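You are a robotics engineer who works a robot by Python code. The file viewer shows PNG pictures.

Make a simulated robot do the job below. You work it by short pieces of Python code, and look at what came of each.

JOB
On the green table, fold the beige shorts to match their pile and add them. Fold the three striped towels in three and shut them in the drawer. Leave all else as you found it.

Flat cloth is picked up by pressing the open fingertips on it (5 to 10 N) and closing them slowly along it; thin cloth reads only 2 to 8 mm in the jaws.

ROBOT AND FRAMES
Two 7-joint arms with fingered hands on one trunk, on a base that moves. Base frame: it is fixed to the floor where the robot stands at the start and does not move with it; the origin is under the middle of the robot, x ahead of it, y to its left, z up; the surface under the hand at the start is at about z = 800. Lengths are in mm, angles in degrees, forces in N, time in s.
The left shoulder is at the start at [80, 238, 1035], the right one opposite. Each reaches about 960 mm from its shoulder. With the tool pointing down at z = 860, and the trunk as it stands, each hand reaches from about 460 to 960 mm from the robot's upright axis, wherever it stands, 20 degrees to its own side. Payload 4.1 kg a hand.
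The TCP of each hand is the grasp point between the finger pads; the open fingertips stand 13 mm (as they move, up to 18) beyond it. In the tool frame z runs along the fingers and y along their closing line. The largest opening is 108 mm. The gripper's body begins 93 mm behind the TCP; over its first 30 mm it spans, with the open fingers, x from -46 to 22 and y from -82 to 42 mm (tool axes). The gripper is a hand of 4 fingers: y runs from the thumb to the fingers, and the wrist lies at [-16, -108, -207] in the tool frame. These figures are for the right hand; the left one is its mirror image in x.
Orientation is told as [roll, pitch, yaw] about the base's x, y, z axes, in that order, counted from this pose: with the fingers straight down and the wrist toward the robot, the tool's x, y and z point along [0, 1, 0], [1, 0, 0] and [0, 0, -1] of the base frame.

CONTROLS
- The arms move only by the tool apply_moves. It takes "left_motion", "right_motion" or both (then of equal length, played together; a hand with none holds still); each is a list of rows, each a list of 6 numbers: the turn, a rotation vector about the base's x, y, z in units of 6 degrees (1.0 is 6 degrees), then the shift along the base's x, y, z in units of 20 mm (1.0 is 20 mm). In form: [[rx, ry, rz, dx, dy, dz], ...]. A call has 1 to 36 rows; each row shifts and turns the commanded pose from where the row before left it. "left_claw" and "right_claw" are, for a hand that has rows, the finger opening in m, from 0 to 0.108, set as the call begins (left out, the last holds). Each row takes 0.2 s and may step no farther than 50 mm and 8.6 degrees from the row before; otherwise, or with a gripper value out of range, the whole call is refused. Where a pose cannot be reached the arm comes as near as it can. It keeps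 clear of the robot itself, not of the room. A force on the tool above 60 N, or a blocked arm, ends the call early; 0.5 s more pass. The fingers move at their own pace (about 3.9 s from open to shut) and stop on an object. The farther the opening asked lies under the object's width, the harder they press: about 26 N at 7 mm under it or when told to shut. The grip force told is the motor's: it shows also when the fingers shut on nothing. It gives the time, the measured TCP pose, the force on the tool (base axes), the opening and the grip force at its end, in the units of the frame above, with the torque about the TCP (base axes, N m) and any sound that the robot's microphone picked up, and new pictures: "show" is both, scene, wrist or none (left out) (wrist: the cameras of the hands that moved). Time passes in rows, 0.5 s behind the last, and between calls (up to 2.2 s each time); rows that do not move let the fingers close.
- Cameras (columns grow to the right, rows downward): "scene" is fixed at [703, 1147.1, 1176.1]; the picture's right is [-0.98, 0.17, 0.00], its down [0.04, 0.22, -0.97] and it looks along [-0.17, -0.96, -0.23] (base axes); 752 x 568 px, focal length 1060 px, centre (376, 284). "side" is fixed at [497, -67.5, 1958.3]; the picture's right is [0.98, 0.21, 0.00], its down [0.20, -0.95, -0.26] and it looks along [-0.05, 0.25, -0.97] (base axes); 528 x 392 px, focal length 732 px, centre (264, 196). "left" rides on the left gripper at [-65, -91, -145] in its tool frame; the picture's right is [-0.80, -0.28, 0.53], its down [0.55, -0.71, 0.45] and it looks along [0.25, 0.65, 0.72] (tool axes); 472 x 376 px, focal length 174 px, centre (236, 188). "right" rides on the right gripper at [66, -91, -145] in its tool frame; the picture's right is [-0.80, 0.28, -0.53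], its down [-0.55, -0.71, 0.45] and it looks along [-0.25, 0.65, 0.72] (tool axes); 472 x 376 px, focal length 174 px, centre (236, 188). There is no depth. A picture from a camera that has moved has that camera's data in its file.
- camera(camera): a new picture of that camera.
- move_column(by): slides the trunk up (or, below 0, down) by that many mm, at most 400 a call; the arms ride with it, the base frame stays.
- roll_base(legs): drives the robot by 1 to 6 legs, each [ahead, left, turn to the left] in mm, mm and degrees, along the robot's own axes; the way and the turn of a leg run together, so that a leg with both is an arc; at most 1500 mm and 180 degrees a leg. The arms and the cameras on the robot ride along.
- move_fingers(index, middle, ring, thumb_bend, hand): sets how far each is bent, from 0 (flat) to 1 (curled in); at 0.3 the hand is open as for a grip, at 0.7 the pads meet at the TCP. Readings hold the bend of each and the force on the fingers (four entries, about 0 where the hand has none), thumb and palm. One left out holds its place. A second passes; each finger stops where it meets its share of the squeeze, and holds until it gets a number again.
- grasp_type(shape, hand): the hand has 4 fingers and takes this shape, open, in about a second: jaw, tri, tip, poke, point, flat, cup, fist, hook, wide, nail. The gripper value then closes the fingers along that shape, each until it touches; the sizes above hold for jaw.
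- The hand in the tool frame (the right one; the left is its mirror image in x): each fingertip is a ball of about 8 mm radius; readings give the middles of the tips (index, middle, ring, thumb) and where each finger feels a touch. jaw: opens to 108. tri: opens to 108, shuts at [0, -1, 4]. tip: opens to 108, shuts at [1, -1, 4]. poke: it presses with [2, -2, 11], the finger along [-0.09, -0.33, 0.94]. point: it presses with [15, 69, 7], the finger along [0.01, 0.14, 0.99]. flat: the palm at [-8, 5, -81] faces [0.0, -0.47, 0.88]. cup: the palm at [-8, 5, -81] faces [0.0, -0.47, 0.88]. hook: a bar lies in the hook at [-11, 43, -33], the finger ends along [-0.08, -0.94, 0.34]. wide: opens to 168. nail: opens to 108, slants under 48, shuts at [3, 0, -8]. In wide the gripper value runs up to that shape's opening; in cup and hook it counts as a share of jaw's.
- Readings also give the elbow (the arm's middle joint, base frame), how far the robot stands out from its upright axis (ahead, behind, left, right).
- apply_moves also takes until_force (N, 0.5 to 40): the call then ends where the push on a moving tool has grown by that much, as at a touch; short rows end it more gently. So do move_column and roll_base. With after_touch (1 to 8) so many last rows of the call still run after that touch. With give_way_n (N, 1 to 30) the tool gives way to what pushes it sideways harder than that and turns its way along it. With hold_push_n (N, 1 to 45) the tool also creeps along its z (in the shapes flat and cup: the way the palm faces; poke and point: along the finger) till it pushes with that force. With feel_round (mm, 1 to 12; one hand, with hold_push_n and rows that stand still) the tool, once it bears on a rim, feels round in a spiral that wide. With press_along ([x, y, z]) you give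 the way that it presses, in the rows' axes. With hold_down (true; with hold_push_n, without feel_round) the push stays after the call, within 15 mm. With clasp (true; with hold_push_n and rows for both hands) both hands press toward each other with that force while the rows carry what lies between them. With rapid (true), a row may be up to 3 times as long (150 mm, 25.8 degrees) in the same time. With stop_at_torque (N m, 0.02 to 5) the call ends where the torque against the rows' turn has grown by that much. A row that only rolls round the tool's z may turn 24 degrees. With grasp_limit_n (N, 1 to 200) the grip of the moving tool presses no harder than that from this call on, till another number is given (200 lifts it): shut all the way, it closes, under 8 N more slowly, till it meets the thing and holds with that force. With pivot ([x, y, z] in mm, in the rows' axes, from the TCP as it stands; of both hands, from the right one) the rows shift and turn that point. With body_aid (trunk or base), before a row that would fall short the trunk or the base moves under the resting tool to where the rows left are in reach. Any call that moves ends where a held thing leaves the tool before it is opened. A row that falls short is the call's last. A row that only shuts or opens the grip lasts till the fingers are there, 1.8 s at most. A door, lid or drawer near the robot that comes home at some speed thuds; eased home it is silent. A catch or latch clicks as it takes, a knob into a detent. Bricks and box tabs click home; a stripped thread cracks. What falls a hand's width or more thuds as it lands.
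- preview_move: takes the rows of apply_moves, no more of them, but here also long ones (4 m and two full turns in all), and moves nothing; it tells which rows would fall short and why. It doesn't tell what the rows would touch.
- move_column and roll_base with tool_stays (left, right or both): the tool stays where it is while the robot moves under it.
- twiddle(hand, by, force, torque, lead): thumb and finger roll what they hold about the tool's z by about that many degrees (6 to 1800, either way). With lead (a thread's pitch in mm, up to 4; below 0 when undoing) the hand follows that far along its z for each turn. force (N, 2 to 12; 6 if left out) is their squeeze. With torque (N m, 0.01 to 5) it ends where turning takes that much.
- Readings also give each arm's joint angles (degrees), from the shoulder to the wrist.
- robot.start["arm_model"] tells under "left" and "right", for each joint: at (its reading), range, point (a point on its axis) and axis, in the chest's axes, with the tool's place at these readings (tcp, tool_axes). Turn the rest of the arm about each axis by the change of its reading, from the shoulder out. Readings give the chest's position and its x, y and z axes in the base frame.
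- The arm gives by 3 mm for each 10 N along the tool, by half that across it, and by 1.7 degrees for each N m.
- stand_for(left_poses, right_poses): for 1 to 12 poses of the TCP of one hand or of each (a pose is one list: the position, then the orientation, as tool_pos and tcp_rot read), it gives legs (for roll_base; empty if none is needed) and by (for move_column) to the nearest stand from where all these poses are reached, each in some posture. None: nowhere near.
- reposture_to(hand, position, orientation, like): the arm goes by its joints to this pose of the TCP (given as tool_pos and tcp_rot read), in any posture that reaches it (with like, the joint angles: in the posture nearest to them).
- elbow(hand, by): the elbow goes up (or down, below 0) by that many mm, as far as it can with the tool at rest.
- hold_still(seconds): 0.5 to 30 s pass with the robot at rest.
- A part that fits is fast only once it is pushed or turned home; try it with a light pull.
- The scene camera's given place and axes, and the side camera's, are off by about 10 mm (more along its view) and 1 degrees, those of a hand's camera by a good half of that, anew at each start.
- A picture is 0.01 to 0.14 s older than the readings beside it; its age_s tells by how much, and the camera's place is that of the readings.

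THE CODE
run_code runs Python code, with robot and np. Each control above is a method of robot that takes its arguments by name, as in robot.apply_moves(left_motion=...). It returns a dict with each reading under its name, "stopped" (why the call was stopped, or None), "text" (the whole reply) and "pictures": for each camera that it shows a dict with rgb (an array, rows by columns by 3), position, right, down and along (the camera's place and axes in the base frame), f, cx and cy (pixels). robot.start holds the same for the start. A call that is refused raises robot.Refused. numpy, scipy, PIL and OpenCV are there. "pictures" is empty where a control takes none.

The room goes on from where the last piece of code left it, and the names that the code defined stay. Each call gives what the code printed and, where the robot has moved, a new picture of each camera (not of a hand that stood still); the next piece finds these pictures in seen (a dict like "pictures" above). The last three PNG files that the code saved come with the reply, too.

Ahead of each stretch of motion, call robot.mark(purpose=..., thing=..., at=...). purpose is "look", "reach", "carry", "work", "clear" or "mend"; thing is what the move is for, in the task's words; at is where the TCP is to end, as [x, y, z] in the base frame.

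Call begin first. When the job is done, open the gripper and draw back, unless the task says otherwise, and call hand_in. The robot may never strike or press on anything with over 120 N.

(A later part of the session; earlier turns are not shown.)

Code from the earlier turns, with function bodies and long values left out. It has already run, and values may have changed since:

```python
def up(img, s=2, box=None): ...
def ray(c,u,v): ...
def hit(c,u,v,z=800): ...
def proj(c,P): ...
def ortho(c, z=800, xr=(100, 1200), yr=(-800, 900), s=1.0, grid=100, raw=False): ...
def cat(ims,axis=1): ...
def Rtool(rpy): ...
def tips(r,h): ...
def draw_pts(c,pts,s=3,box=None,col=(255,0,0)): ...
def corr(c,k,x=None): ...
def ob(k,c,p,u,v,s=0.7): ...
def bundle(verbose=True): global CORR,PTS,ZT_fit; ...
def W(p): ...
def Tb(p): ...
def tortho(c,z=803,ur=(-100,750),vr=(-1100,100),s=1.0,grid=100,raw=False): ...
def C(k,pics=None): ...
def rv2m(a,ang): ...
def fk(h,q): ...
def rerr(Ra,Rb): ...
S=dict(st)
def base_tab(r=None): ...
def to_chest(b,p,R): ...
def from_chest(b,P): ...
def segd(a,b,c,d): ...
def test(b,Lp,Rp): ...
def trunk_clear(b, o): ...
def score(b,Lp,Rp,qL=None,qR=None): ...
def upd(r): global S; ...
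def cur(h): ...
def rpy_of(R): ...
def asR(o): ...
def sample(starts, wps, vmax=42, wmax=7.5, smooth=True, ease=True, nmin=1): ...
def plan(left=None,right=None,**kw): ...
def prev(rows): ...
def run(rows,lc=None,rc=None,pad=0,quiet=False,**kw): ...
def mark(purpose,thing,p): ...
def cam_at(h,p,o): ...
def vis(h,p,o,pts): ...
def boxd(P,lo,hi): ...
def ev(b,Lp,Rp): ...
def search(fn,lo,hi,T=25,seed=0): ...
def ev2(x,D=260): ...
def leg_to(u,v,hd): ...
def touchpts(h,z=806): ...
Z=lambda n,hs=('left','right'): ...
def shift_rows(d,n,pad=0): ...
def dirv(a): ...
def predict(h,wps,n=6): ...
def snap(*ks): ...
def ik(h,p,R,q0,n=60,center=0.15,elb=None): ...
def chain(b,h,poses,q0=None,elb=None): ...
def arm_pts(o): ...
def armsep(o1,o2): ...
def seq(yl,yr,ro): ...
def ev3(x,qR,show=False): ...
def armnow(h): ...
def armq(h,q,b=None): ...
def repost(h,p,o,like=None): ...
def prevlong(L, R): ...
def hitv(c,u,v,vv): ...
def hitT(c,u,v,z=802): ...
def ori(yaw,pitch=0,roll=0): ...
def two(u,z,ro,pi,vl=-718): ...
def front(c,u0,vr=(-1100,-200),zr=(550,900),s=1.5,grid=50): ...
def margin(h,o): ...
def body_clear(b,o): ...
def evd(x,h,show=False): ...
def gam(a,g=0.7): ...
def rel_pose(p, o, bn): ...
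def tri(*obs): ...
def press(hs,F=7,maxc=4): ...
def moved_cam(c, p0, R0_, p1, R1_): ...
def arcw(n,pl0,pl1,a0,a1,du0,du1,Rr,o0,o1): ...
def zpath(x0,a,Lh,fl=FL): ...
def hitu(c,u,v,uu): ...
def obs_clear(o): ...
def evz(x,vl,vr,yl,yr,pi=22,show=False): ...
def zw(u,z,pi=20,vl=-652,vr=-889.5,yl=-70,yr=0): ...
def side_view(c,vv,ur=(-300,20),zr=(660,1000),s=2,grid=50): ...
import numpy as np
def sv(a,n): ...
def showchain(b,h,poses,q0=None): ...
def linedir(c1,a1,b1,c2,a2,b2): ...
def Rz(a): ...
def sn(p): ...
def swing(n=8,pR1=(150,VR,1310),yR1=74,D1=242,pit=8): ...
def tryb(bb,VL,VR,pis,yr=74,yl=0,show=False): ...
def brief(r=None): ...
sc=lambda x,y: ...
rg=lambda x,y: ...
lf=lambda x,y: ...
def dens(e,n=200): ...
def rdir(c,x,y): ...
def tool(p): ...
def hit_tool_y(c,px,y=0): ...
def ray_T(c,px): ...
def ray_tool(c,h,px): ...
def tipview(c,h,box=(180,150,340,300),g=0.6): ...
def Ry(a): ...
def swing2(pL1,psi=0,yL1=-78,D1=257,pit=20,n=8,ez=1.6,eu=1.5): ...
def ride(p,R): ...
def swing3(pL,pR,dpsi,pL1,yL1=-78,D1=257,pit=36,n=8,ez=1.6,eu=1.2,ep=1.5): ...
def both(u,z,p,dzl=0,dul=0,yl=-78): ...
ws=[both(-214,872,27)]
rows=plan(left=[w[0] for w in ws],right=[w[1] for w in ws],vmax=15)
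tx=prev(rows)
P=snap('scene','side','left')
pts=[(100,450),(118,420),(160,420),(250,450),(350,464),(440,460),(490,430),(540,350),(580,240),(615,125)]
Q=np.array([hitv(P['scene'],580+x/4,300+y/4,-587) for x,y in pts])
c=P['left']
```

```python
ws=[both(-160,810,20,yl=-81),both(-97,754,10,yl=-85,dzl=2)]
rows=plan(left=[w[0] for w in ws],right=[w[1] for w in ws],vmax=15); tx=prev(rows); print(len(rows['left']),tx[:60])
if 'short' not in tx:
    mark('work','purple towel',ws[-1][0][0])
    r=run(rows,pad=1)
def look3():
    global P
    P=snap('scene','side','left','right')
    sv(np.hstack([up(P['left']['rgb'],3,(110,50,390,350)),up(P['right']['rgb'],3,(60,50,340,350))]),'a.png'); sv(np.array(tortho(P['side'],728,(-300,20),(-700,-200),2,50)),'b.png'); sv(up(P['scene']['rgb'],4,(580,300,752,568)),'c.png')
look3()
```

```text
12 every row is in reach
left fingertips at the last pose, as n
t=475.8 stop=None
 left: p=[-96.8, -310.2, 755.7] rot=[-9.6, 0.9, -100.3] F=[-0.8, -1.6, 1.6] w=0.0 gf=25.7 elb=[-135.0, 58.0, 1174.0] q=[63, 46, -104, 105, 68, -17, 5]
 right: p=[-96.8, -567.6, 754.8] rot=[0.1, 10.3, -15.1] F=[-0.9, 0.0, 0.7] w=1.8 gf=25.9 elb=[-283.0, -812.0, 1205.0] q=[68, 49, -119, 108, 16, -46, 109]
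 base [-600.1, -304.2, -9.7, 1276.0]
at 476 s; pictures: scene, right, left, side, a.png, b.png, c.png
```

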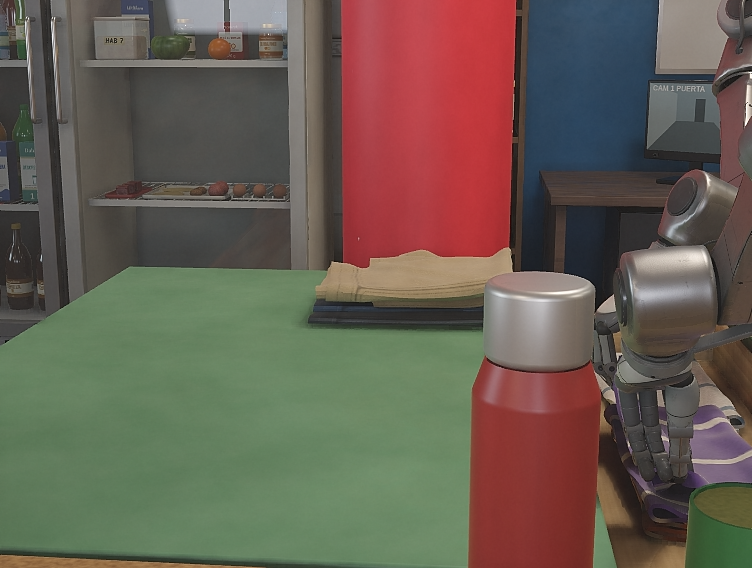

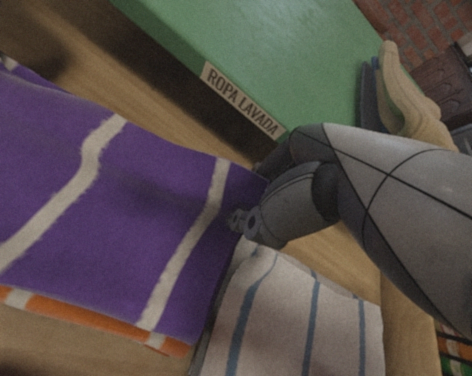

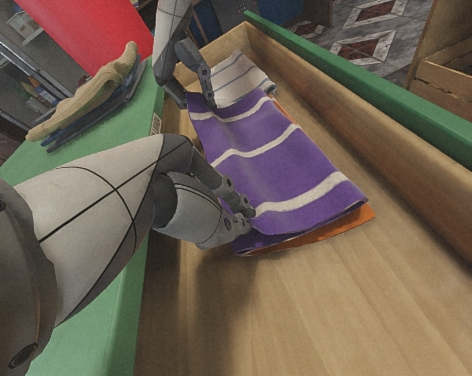

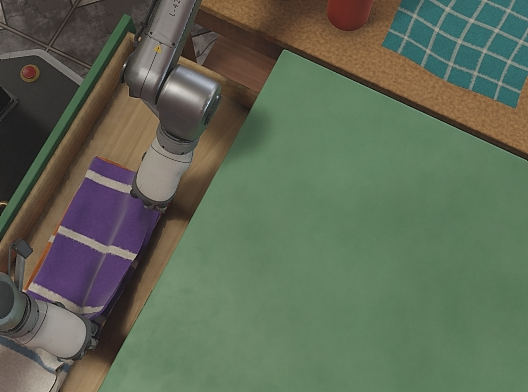

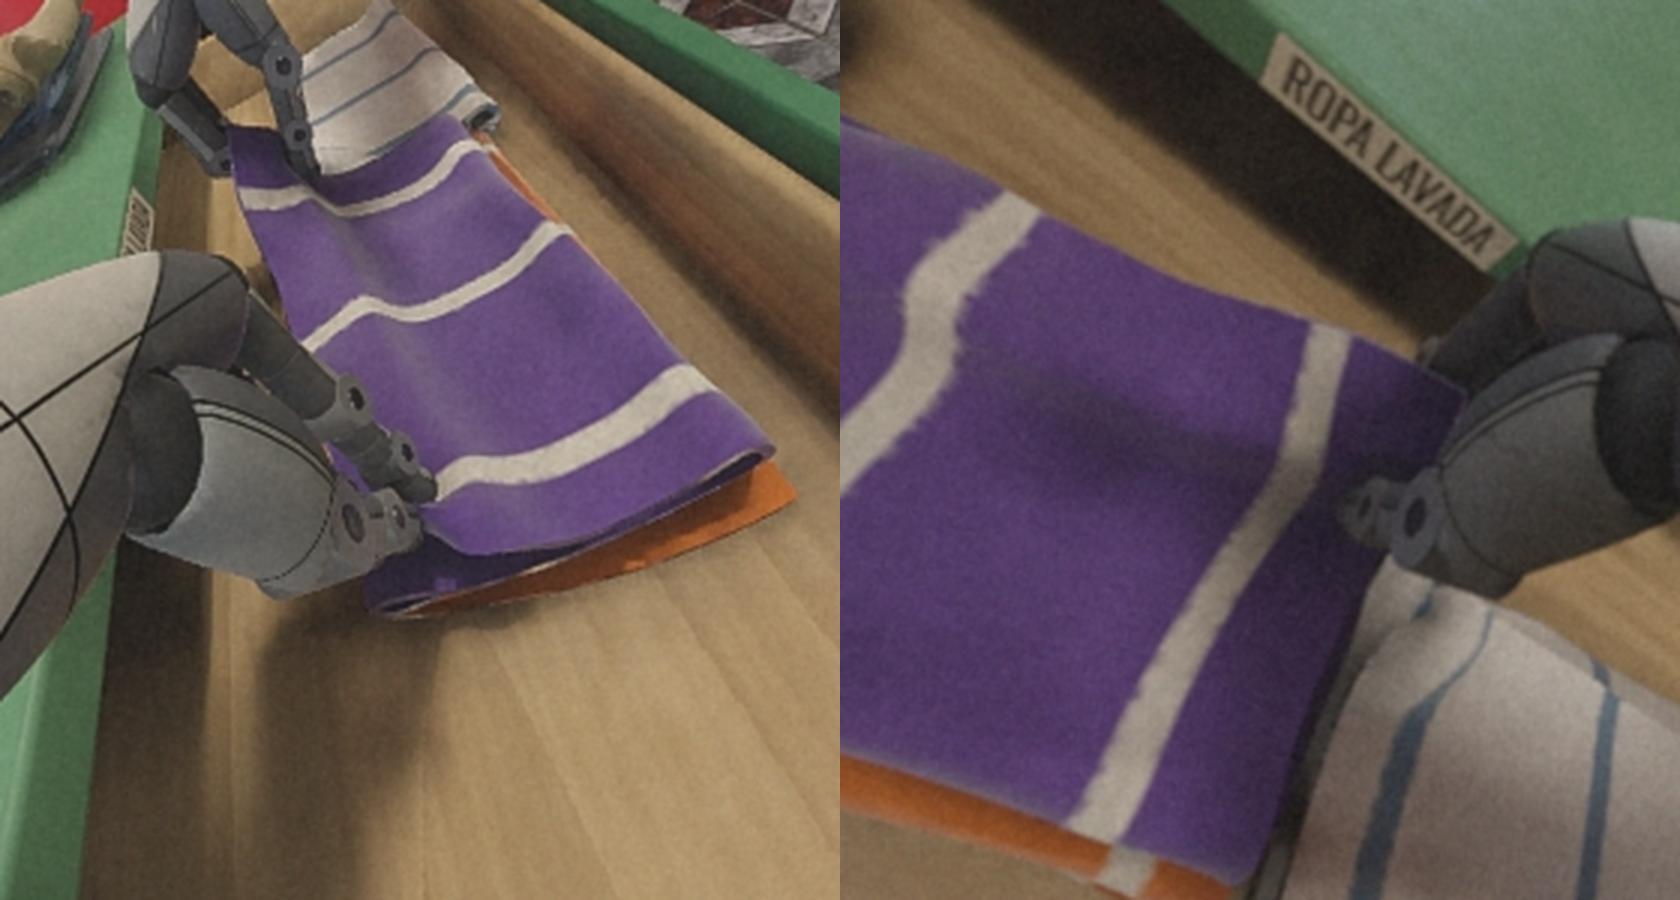

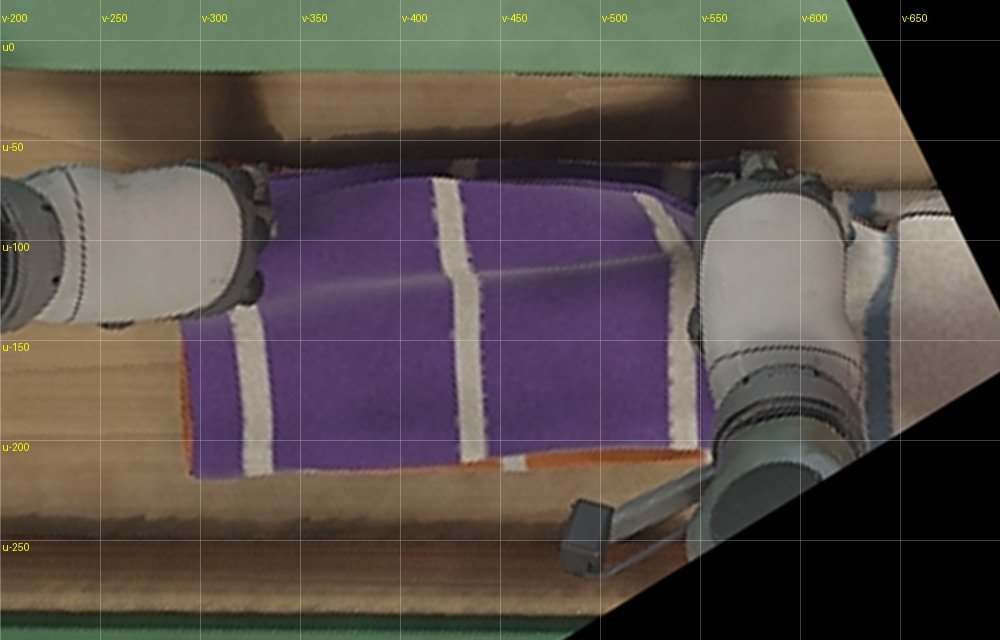

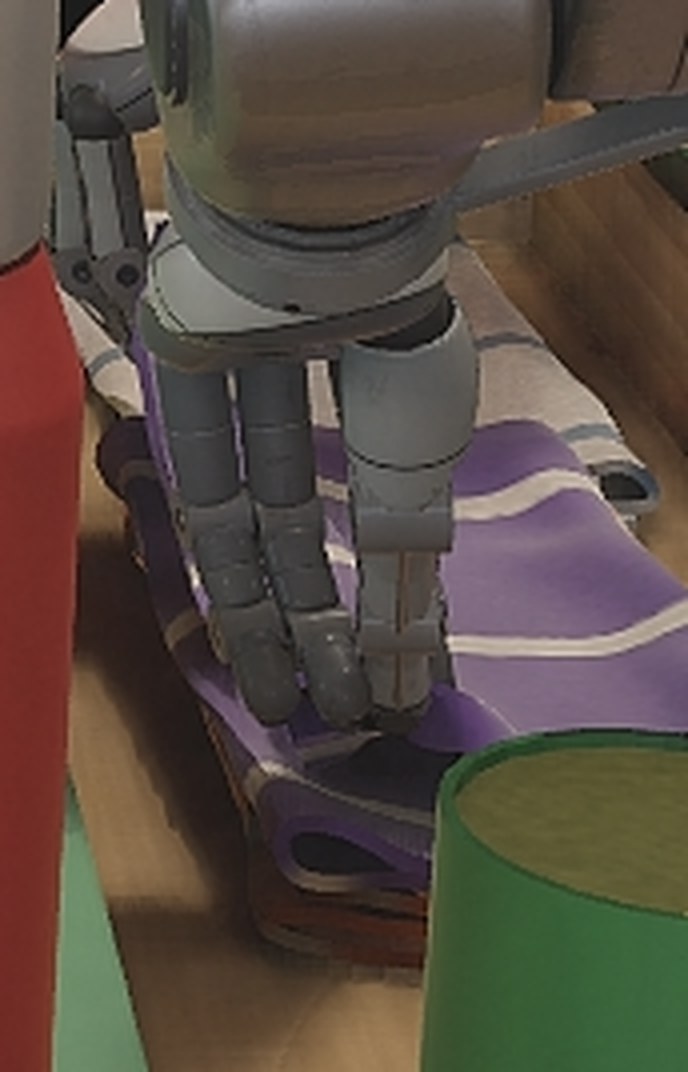

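```python
def spx(u,v,z=728): return proj(P['side'],W((u,v,z)))[:2]
print(tri((P['side'],*spx(-68.5,-422.5)),(P['right'],121.7,118.3)))
print(tri((P['side'],*spx(-76.5,-524)),(P['right'],223.3,159.3),(P['left'],110+247/3,50+200/3)))
print('near fold',tri((P['side'],*spx(-204,-541)),(P['right'],60+(1092-840)/3,50+828/3)),tri((P['side'],*spx(-210,-436)),(P['left'],110+562/3,50+228/3)),tri((P['side'],*spx(-217,-329)),(P['left'],110+700/3,50+378/3)))
sv(up(gam(P['left']['rgb'],0.7),8,(200,180,300,270)),'a.png')
```

```text
(array([ -67.1, -422.8,  734.6]), [0.3, 0.3])
(array([ -66.3, -522.8,  774.2]), [1.2, 1.6, 1.9])
near fold (array([-203.7, -541. ,  728.9]), [0.1, 0.1]) (array([-211.2, -435.9,  726.3]), [0.5, 0.5]) (array([-216.2, -329.1,  728.1]), [0.7, 0.7])
at 476 s; pictures: a.png
```

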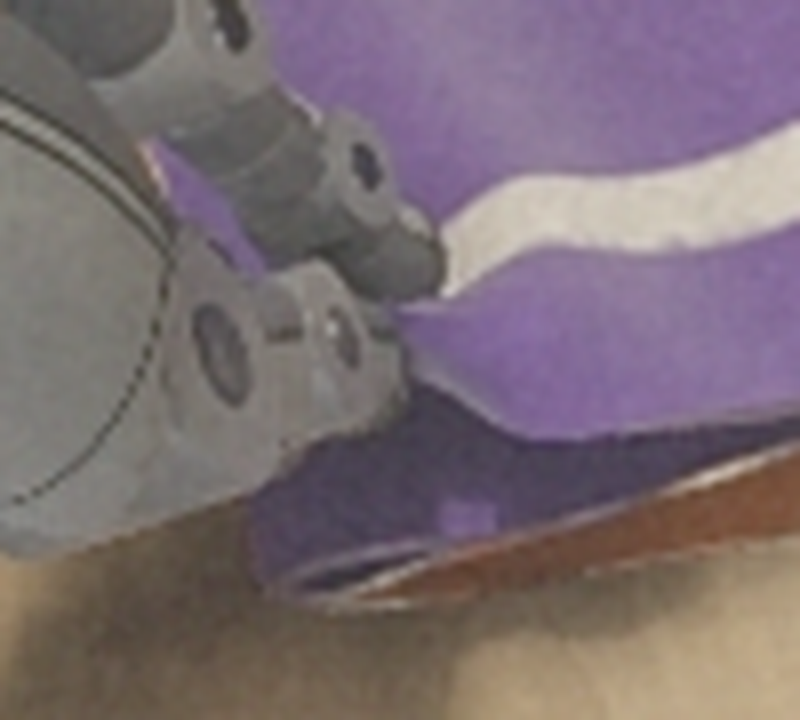

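```python
mark('work','purple towel',(-95,-316,744))
r=run(plan(left=[((-94,-316,744),ori(-87,6))],right=[((-96,-576,746),ori(0,7))],vmax=6,wmax=2),quiet=True)
mark('clear','purple towel',(-96,-576,747))
r=run(Z(8,('right',)),rc=54)
look3()
```

```text
t=480.1 stop=None
 left: p=[-93.9, -315.8, 744.0] rot=[-6.0, 0.1, -102.0] F=[0.8, -1.6, 2.1] w=0.0 gf=25.9 elb=[-143.0, 60.0, 1154.0] q=[59, 45, -102, 104, 61, -18, 6]
 right: p=[-96.1, -576.4, 745.7] rot=[-0.4, 6.7, -15.1] F=[1.2, -0.4, -0.1] w=54.2 gf=0.1 elb=[-298.0, -820.0, 1188.0] q=[64, 50, -117, 107, 9, -47, 111]
 base [-600.0, -304.2, -9.7, 1276.0]
at 480 s; pictures: scene, right, left, side, a.png, b.png, c.png
```

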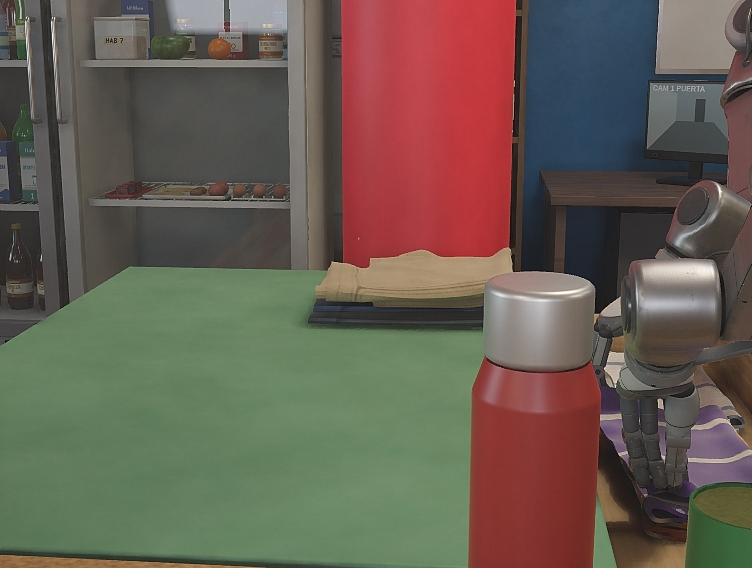

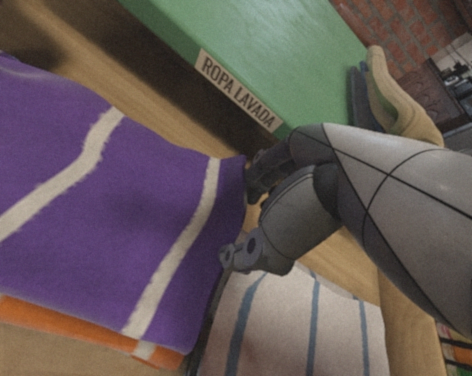

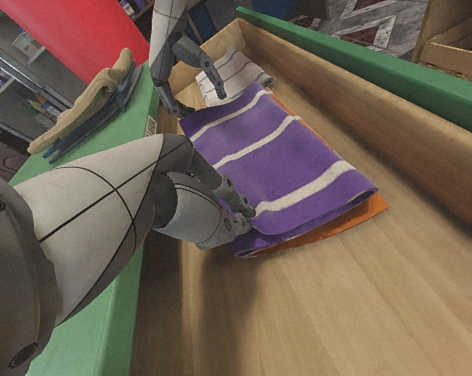

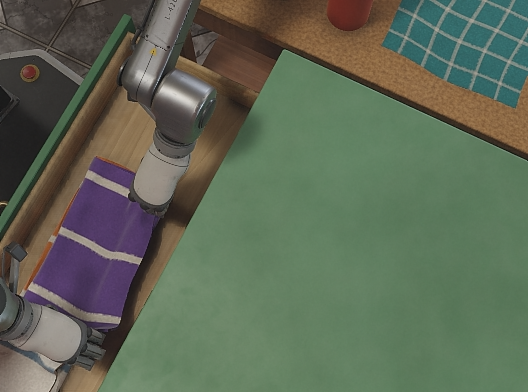

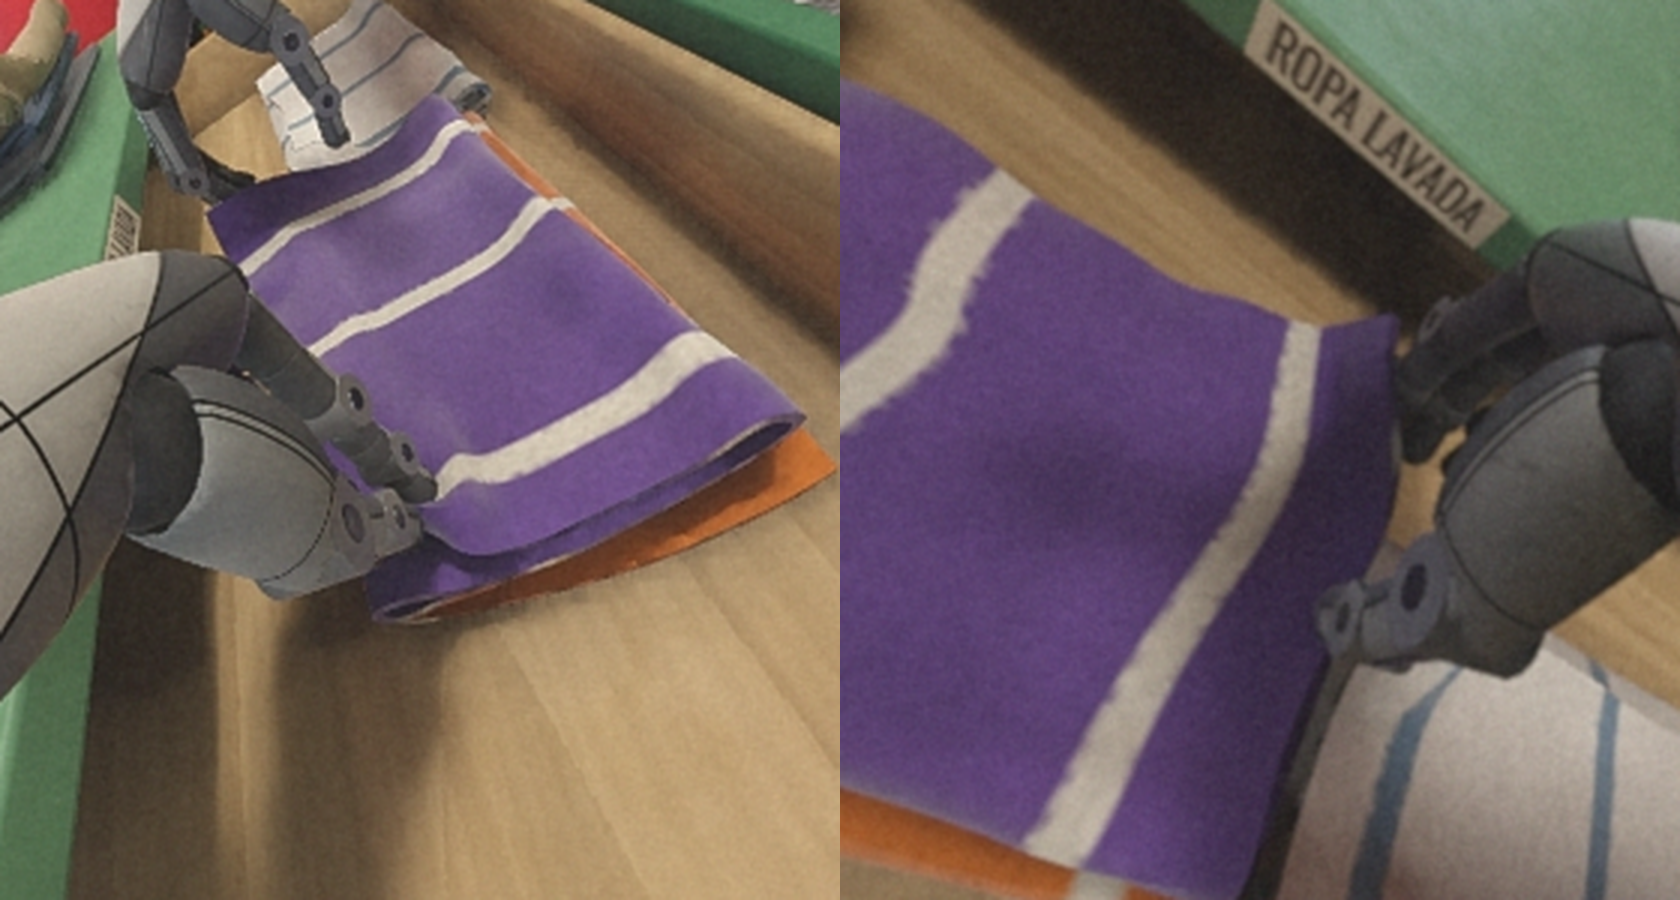

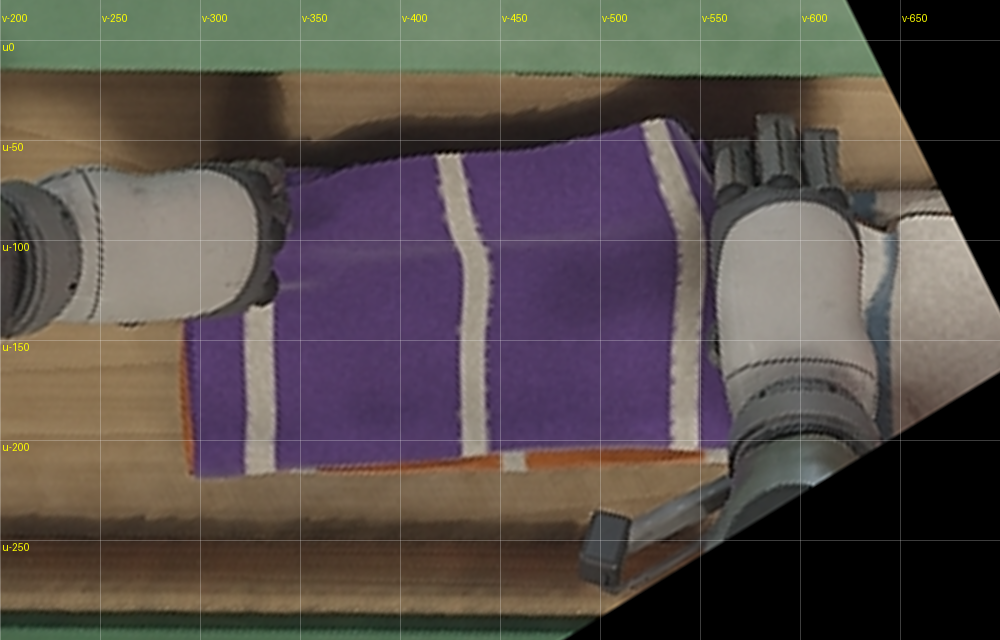

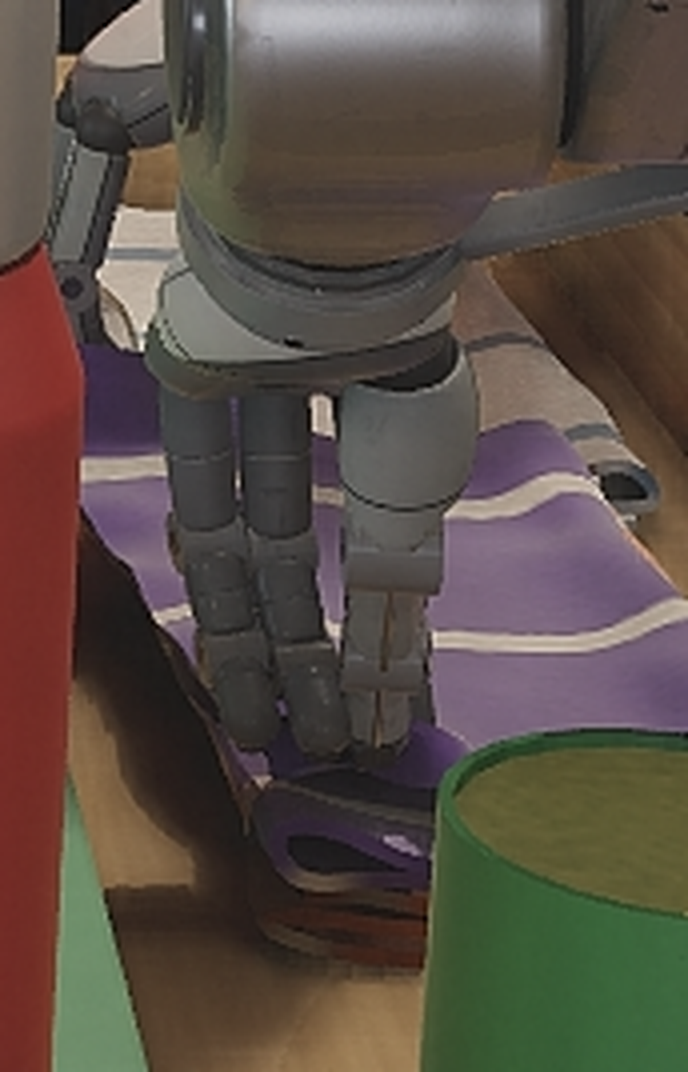

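```python
mark('clear','purple towel',(-100,-622,765))
r=run(plan(left=[((-94,-299,745),None)],right=[((-100,-620,762),ori(0,5))],vmax=8,nmin=6),lc=34,pad=1)
look3()
```

```text
t=482.2 stop=None
 left: p=[-94.4, -299.8, 745.0] rot=[-6.0, 0.2, -102.1] F=[0.9, -2.2, 2.1] w=33.0 gf=0.0 elb=[-146.0, 71.0, 1161.0] q=[60, 47, -103, 105, 61, -17, 5]
 right: p=[-100.6, -620.4, 762.0] rot=[0.1, 5.3, -15.5] F=[0.7, 0.5, -0.6] w=54.2 gf=0.1 elb=[-325.0, -849.0, 1207.0] q=[64, 56, -117, 108, 5, -43, 111]
 base [-600.0, -304.2, -9.7, 1275.8]
at 482 s; pictures: scene, right, left, side, a.png, b.png, c.png
```

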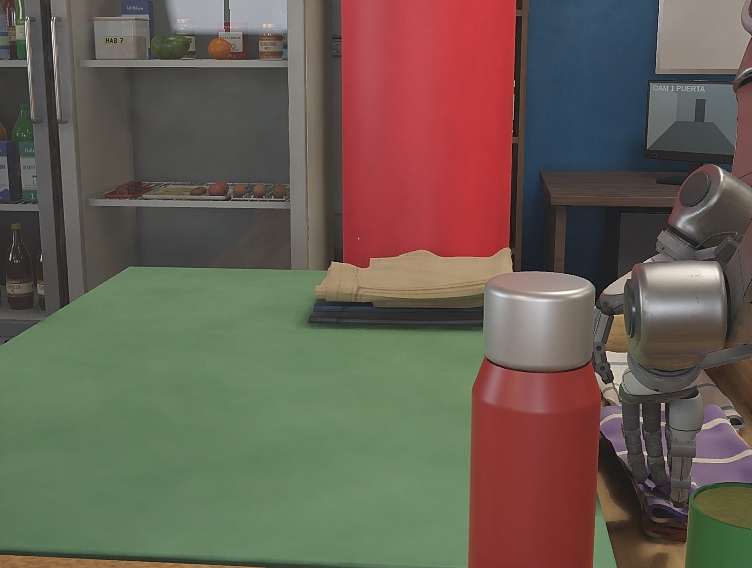

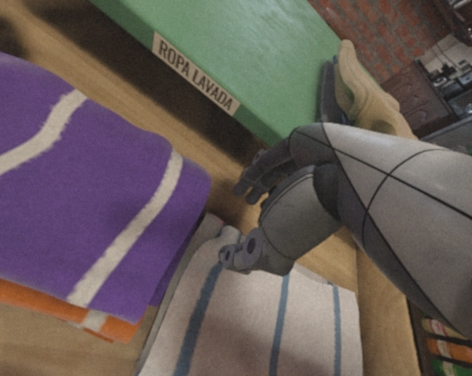

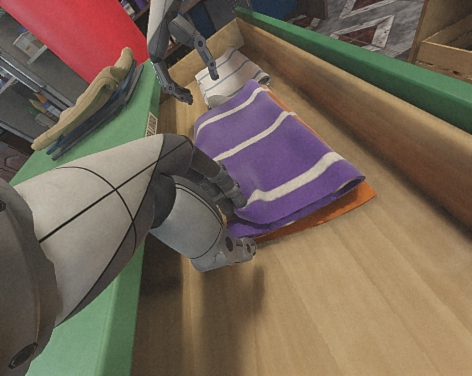

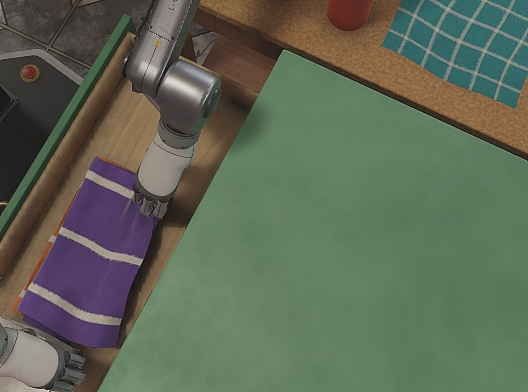

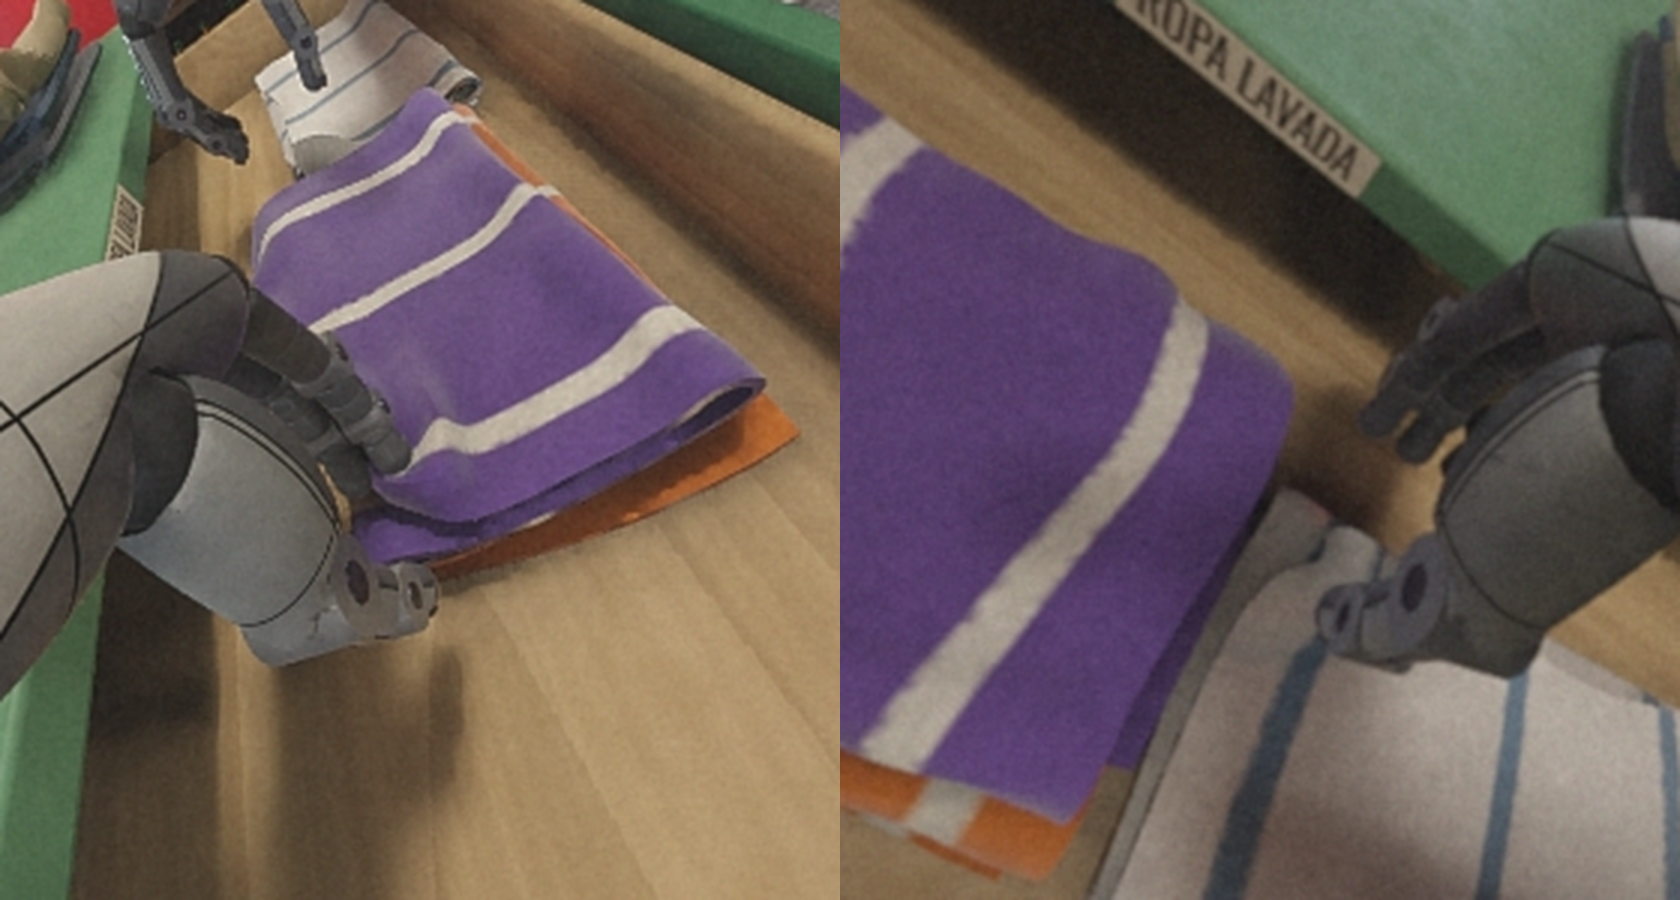

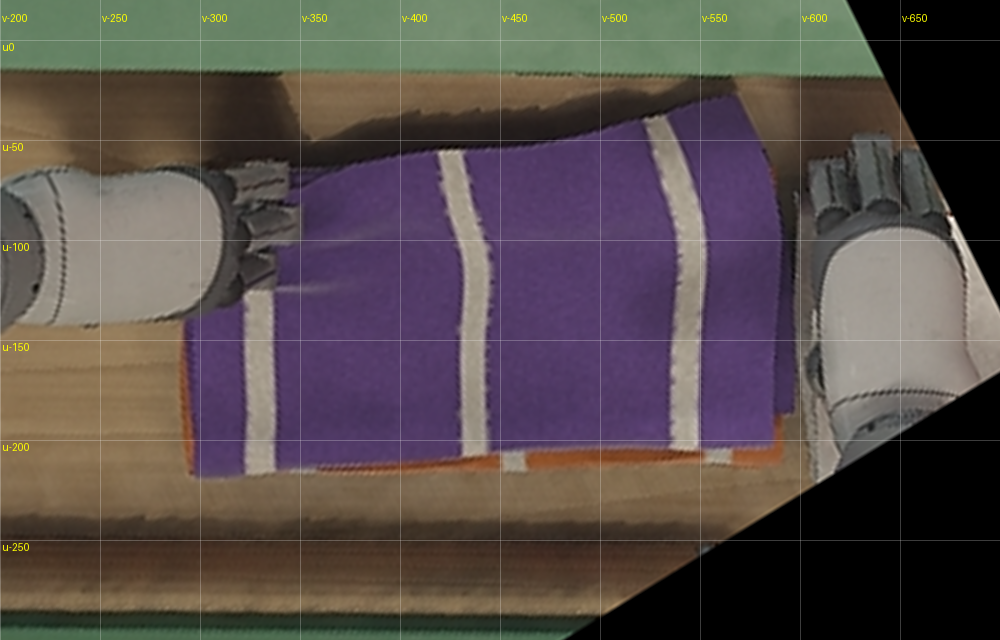

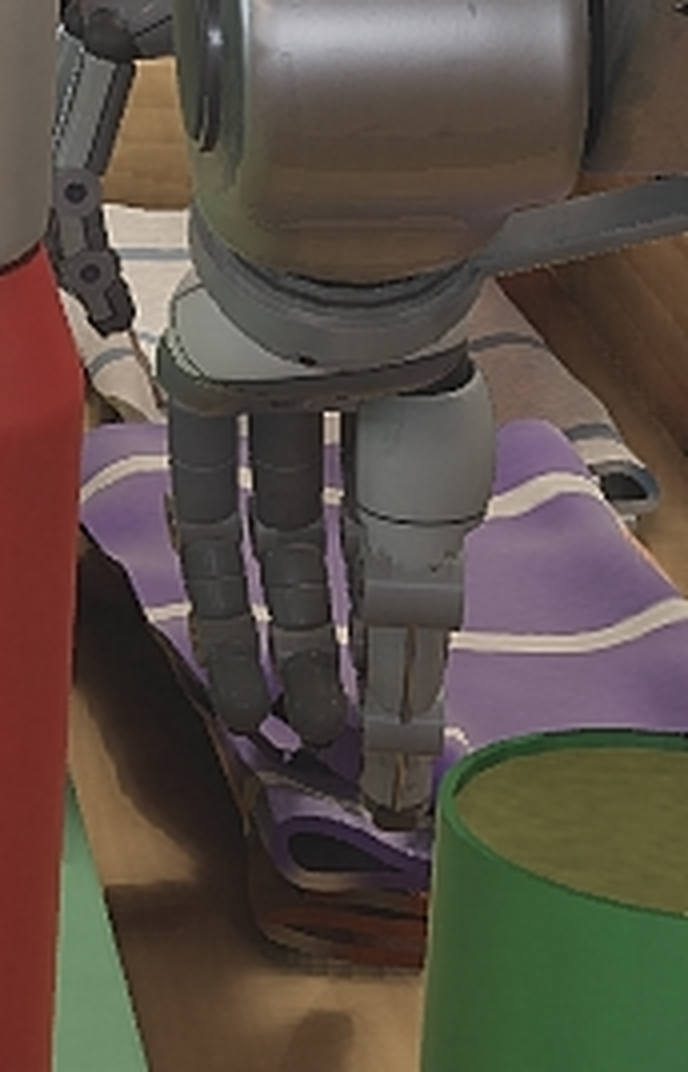

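```python
mark('clear','purple towel',(-100,-283,780))
r=run(plan(left=[((-95,-294,757),None),((-100,-280,782),None)],vmax=10),lc=42,pad=1)
look3()
```

```text
t=483.9 stop=None
 left: p=[-100.1, -280.1, 782.3] rot=[-6.0, 0.1, -102.0] F=[1.4, -0.7, 1.1] w=41.6 gf=0.0 elb=[-151.0, 99.0, 1189.0] q=[61, 53, -103, 112, 61, -19, 6]
 right: p=[-100.6, -620.3, 762.1] rot=[0.1, 5.3, -15.5] F=[0.7, 0.5, -0.3] w=54.2 gf=0.0 elb=[-325.0, -849.0, 1207.0] q=[64, 56, -117, 108, 6, -43, 111]
 base [-600.1, -304.2, -9.7, 1275.8]
at 484 s; pictures: scene, left, side, a.png, b.png, c.png
```

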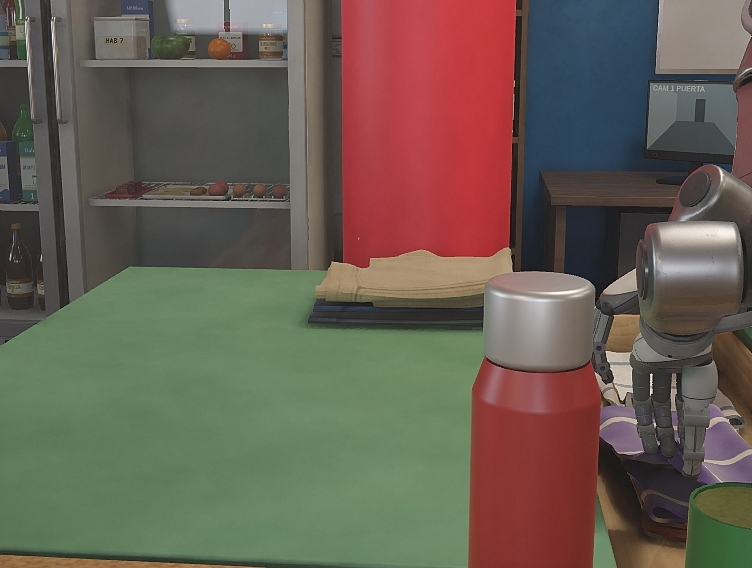

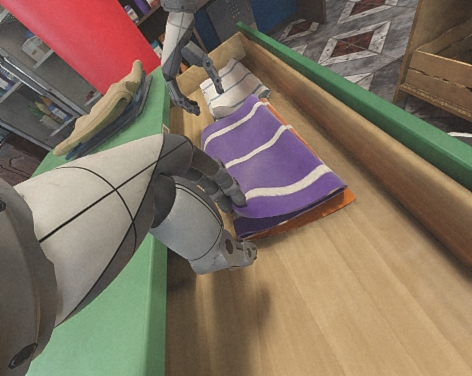

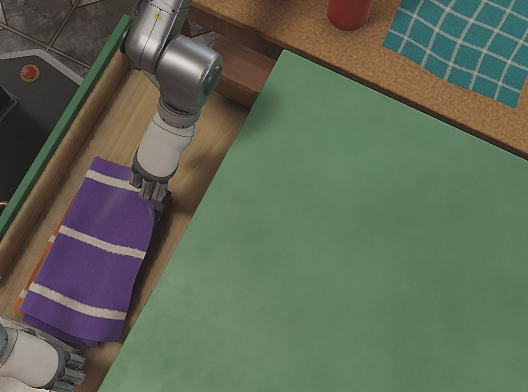

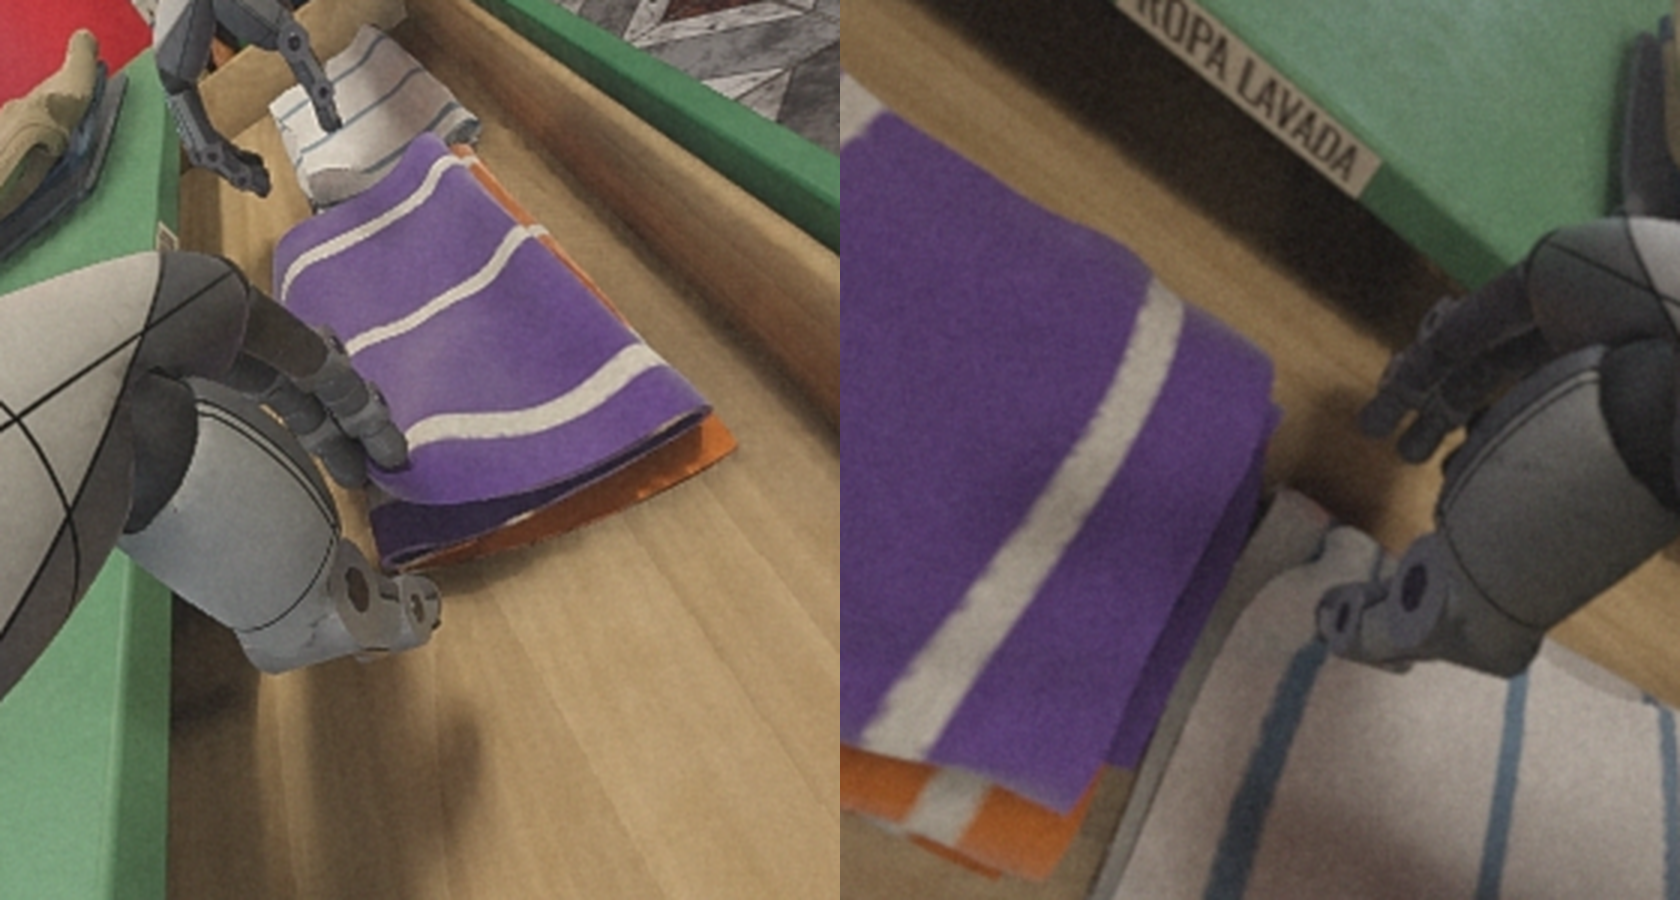

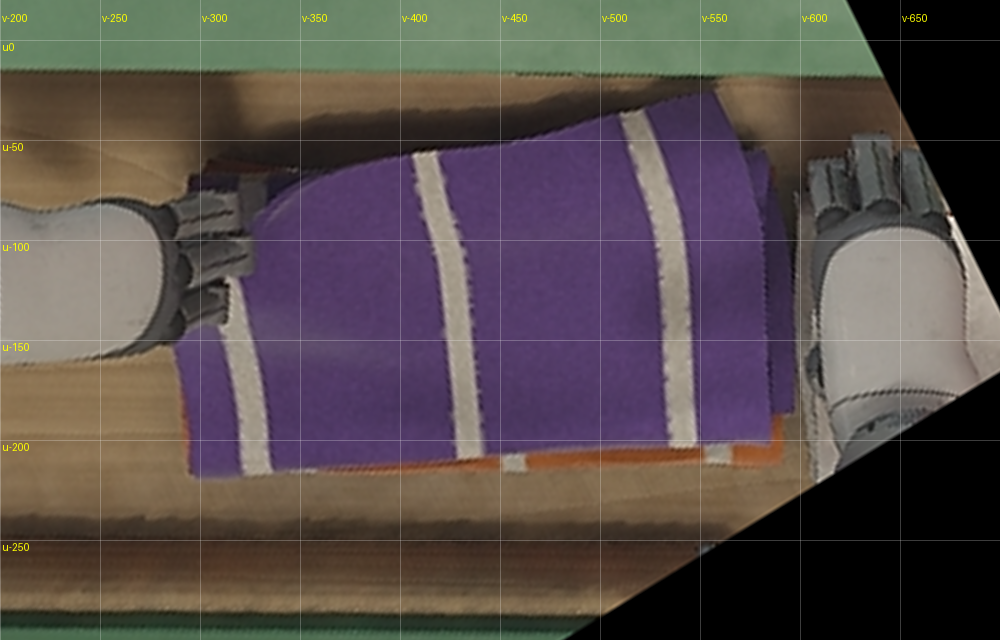

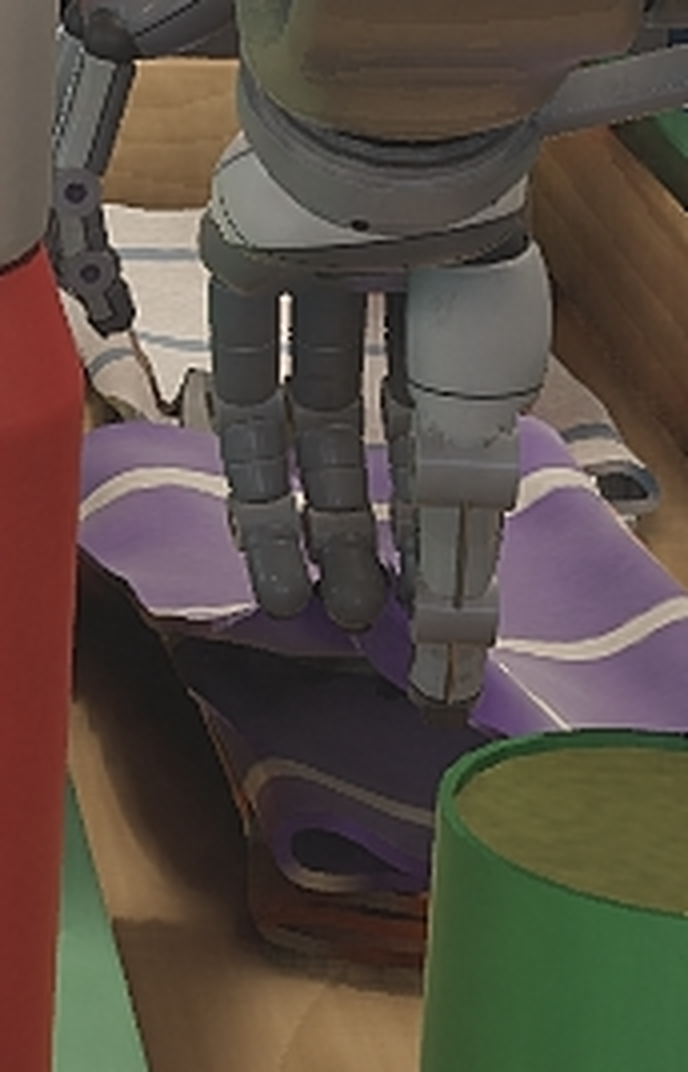

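```python
print(S['left_fingertips'],S['left_finger forces'],S['left_bend']); print([k for k in S if 'left' in k])
print(Tb(tips(S,'left')).round())
def avg(cam,n=6):
    cs_=[snap(cam)[cam] for _ in range(n)]; return dict(cs_[0],rgb=np.mean([c['rgb'] for c in cs_],0).astype(np.uint8))
cl=avg('left'); sc=avg('scene'); cr=avg('right')
sv(up(gam(cl['rgb'],0.6),10,(195,165,285,255)),'a.png'); sv(up(gam(sc['rgb'],0.6),10,(625,425,715,525)),'b.png'); sv(up(gam(cr['rgb'],0.8),2),'c.png')
```

```text
[[-7.9, 28.1, 4.3], [9.7, 29.5, 4.2], [28.0, 29.7, 0.2], [2.1, -28.5, 2.5]] [0.1, 0.0, 0.0, 0.0, 0.0, 0.1] [0.55, 0.54, 0.54, 0.55]
['left_tool_pos', 'left_tcp_rot', 'left_wrist_force', 'left_wrist_torque', 'left_grip_width', 'left_finger_force', 'left_shape', 'left_bend', 'left_finger forces', 'left_fingertips', 'left_joint angles', 'left_elbow', 'trunk travel left (down, up)', 'left_mean force', "left joints allow a turn about the tool's z of", 'left hand out of reach, approached as far as the arm can']
[[-107. -309.  779.]
 [ -89. -309.  777.]
 [ -71. -308.  779.]
 [-100. -252.  780.]]
at 484 s; pictures: a.png, b.png, c.png
```

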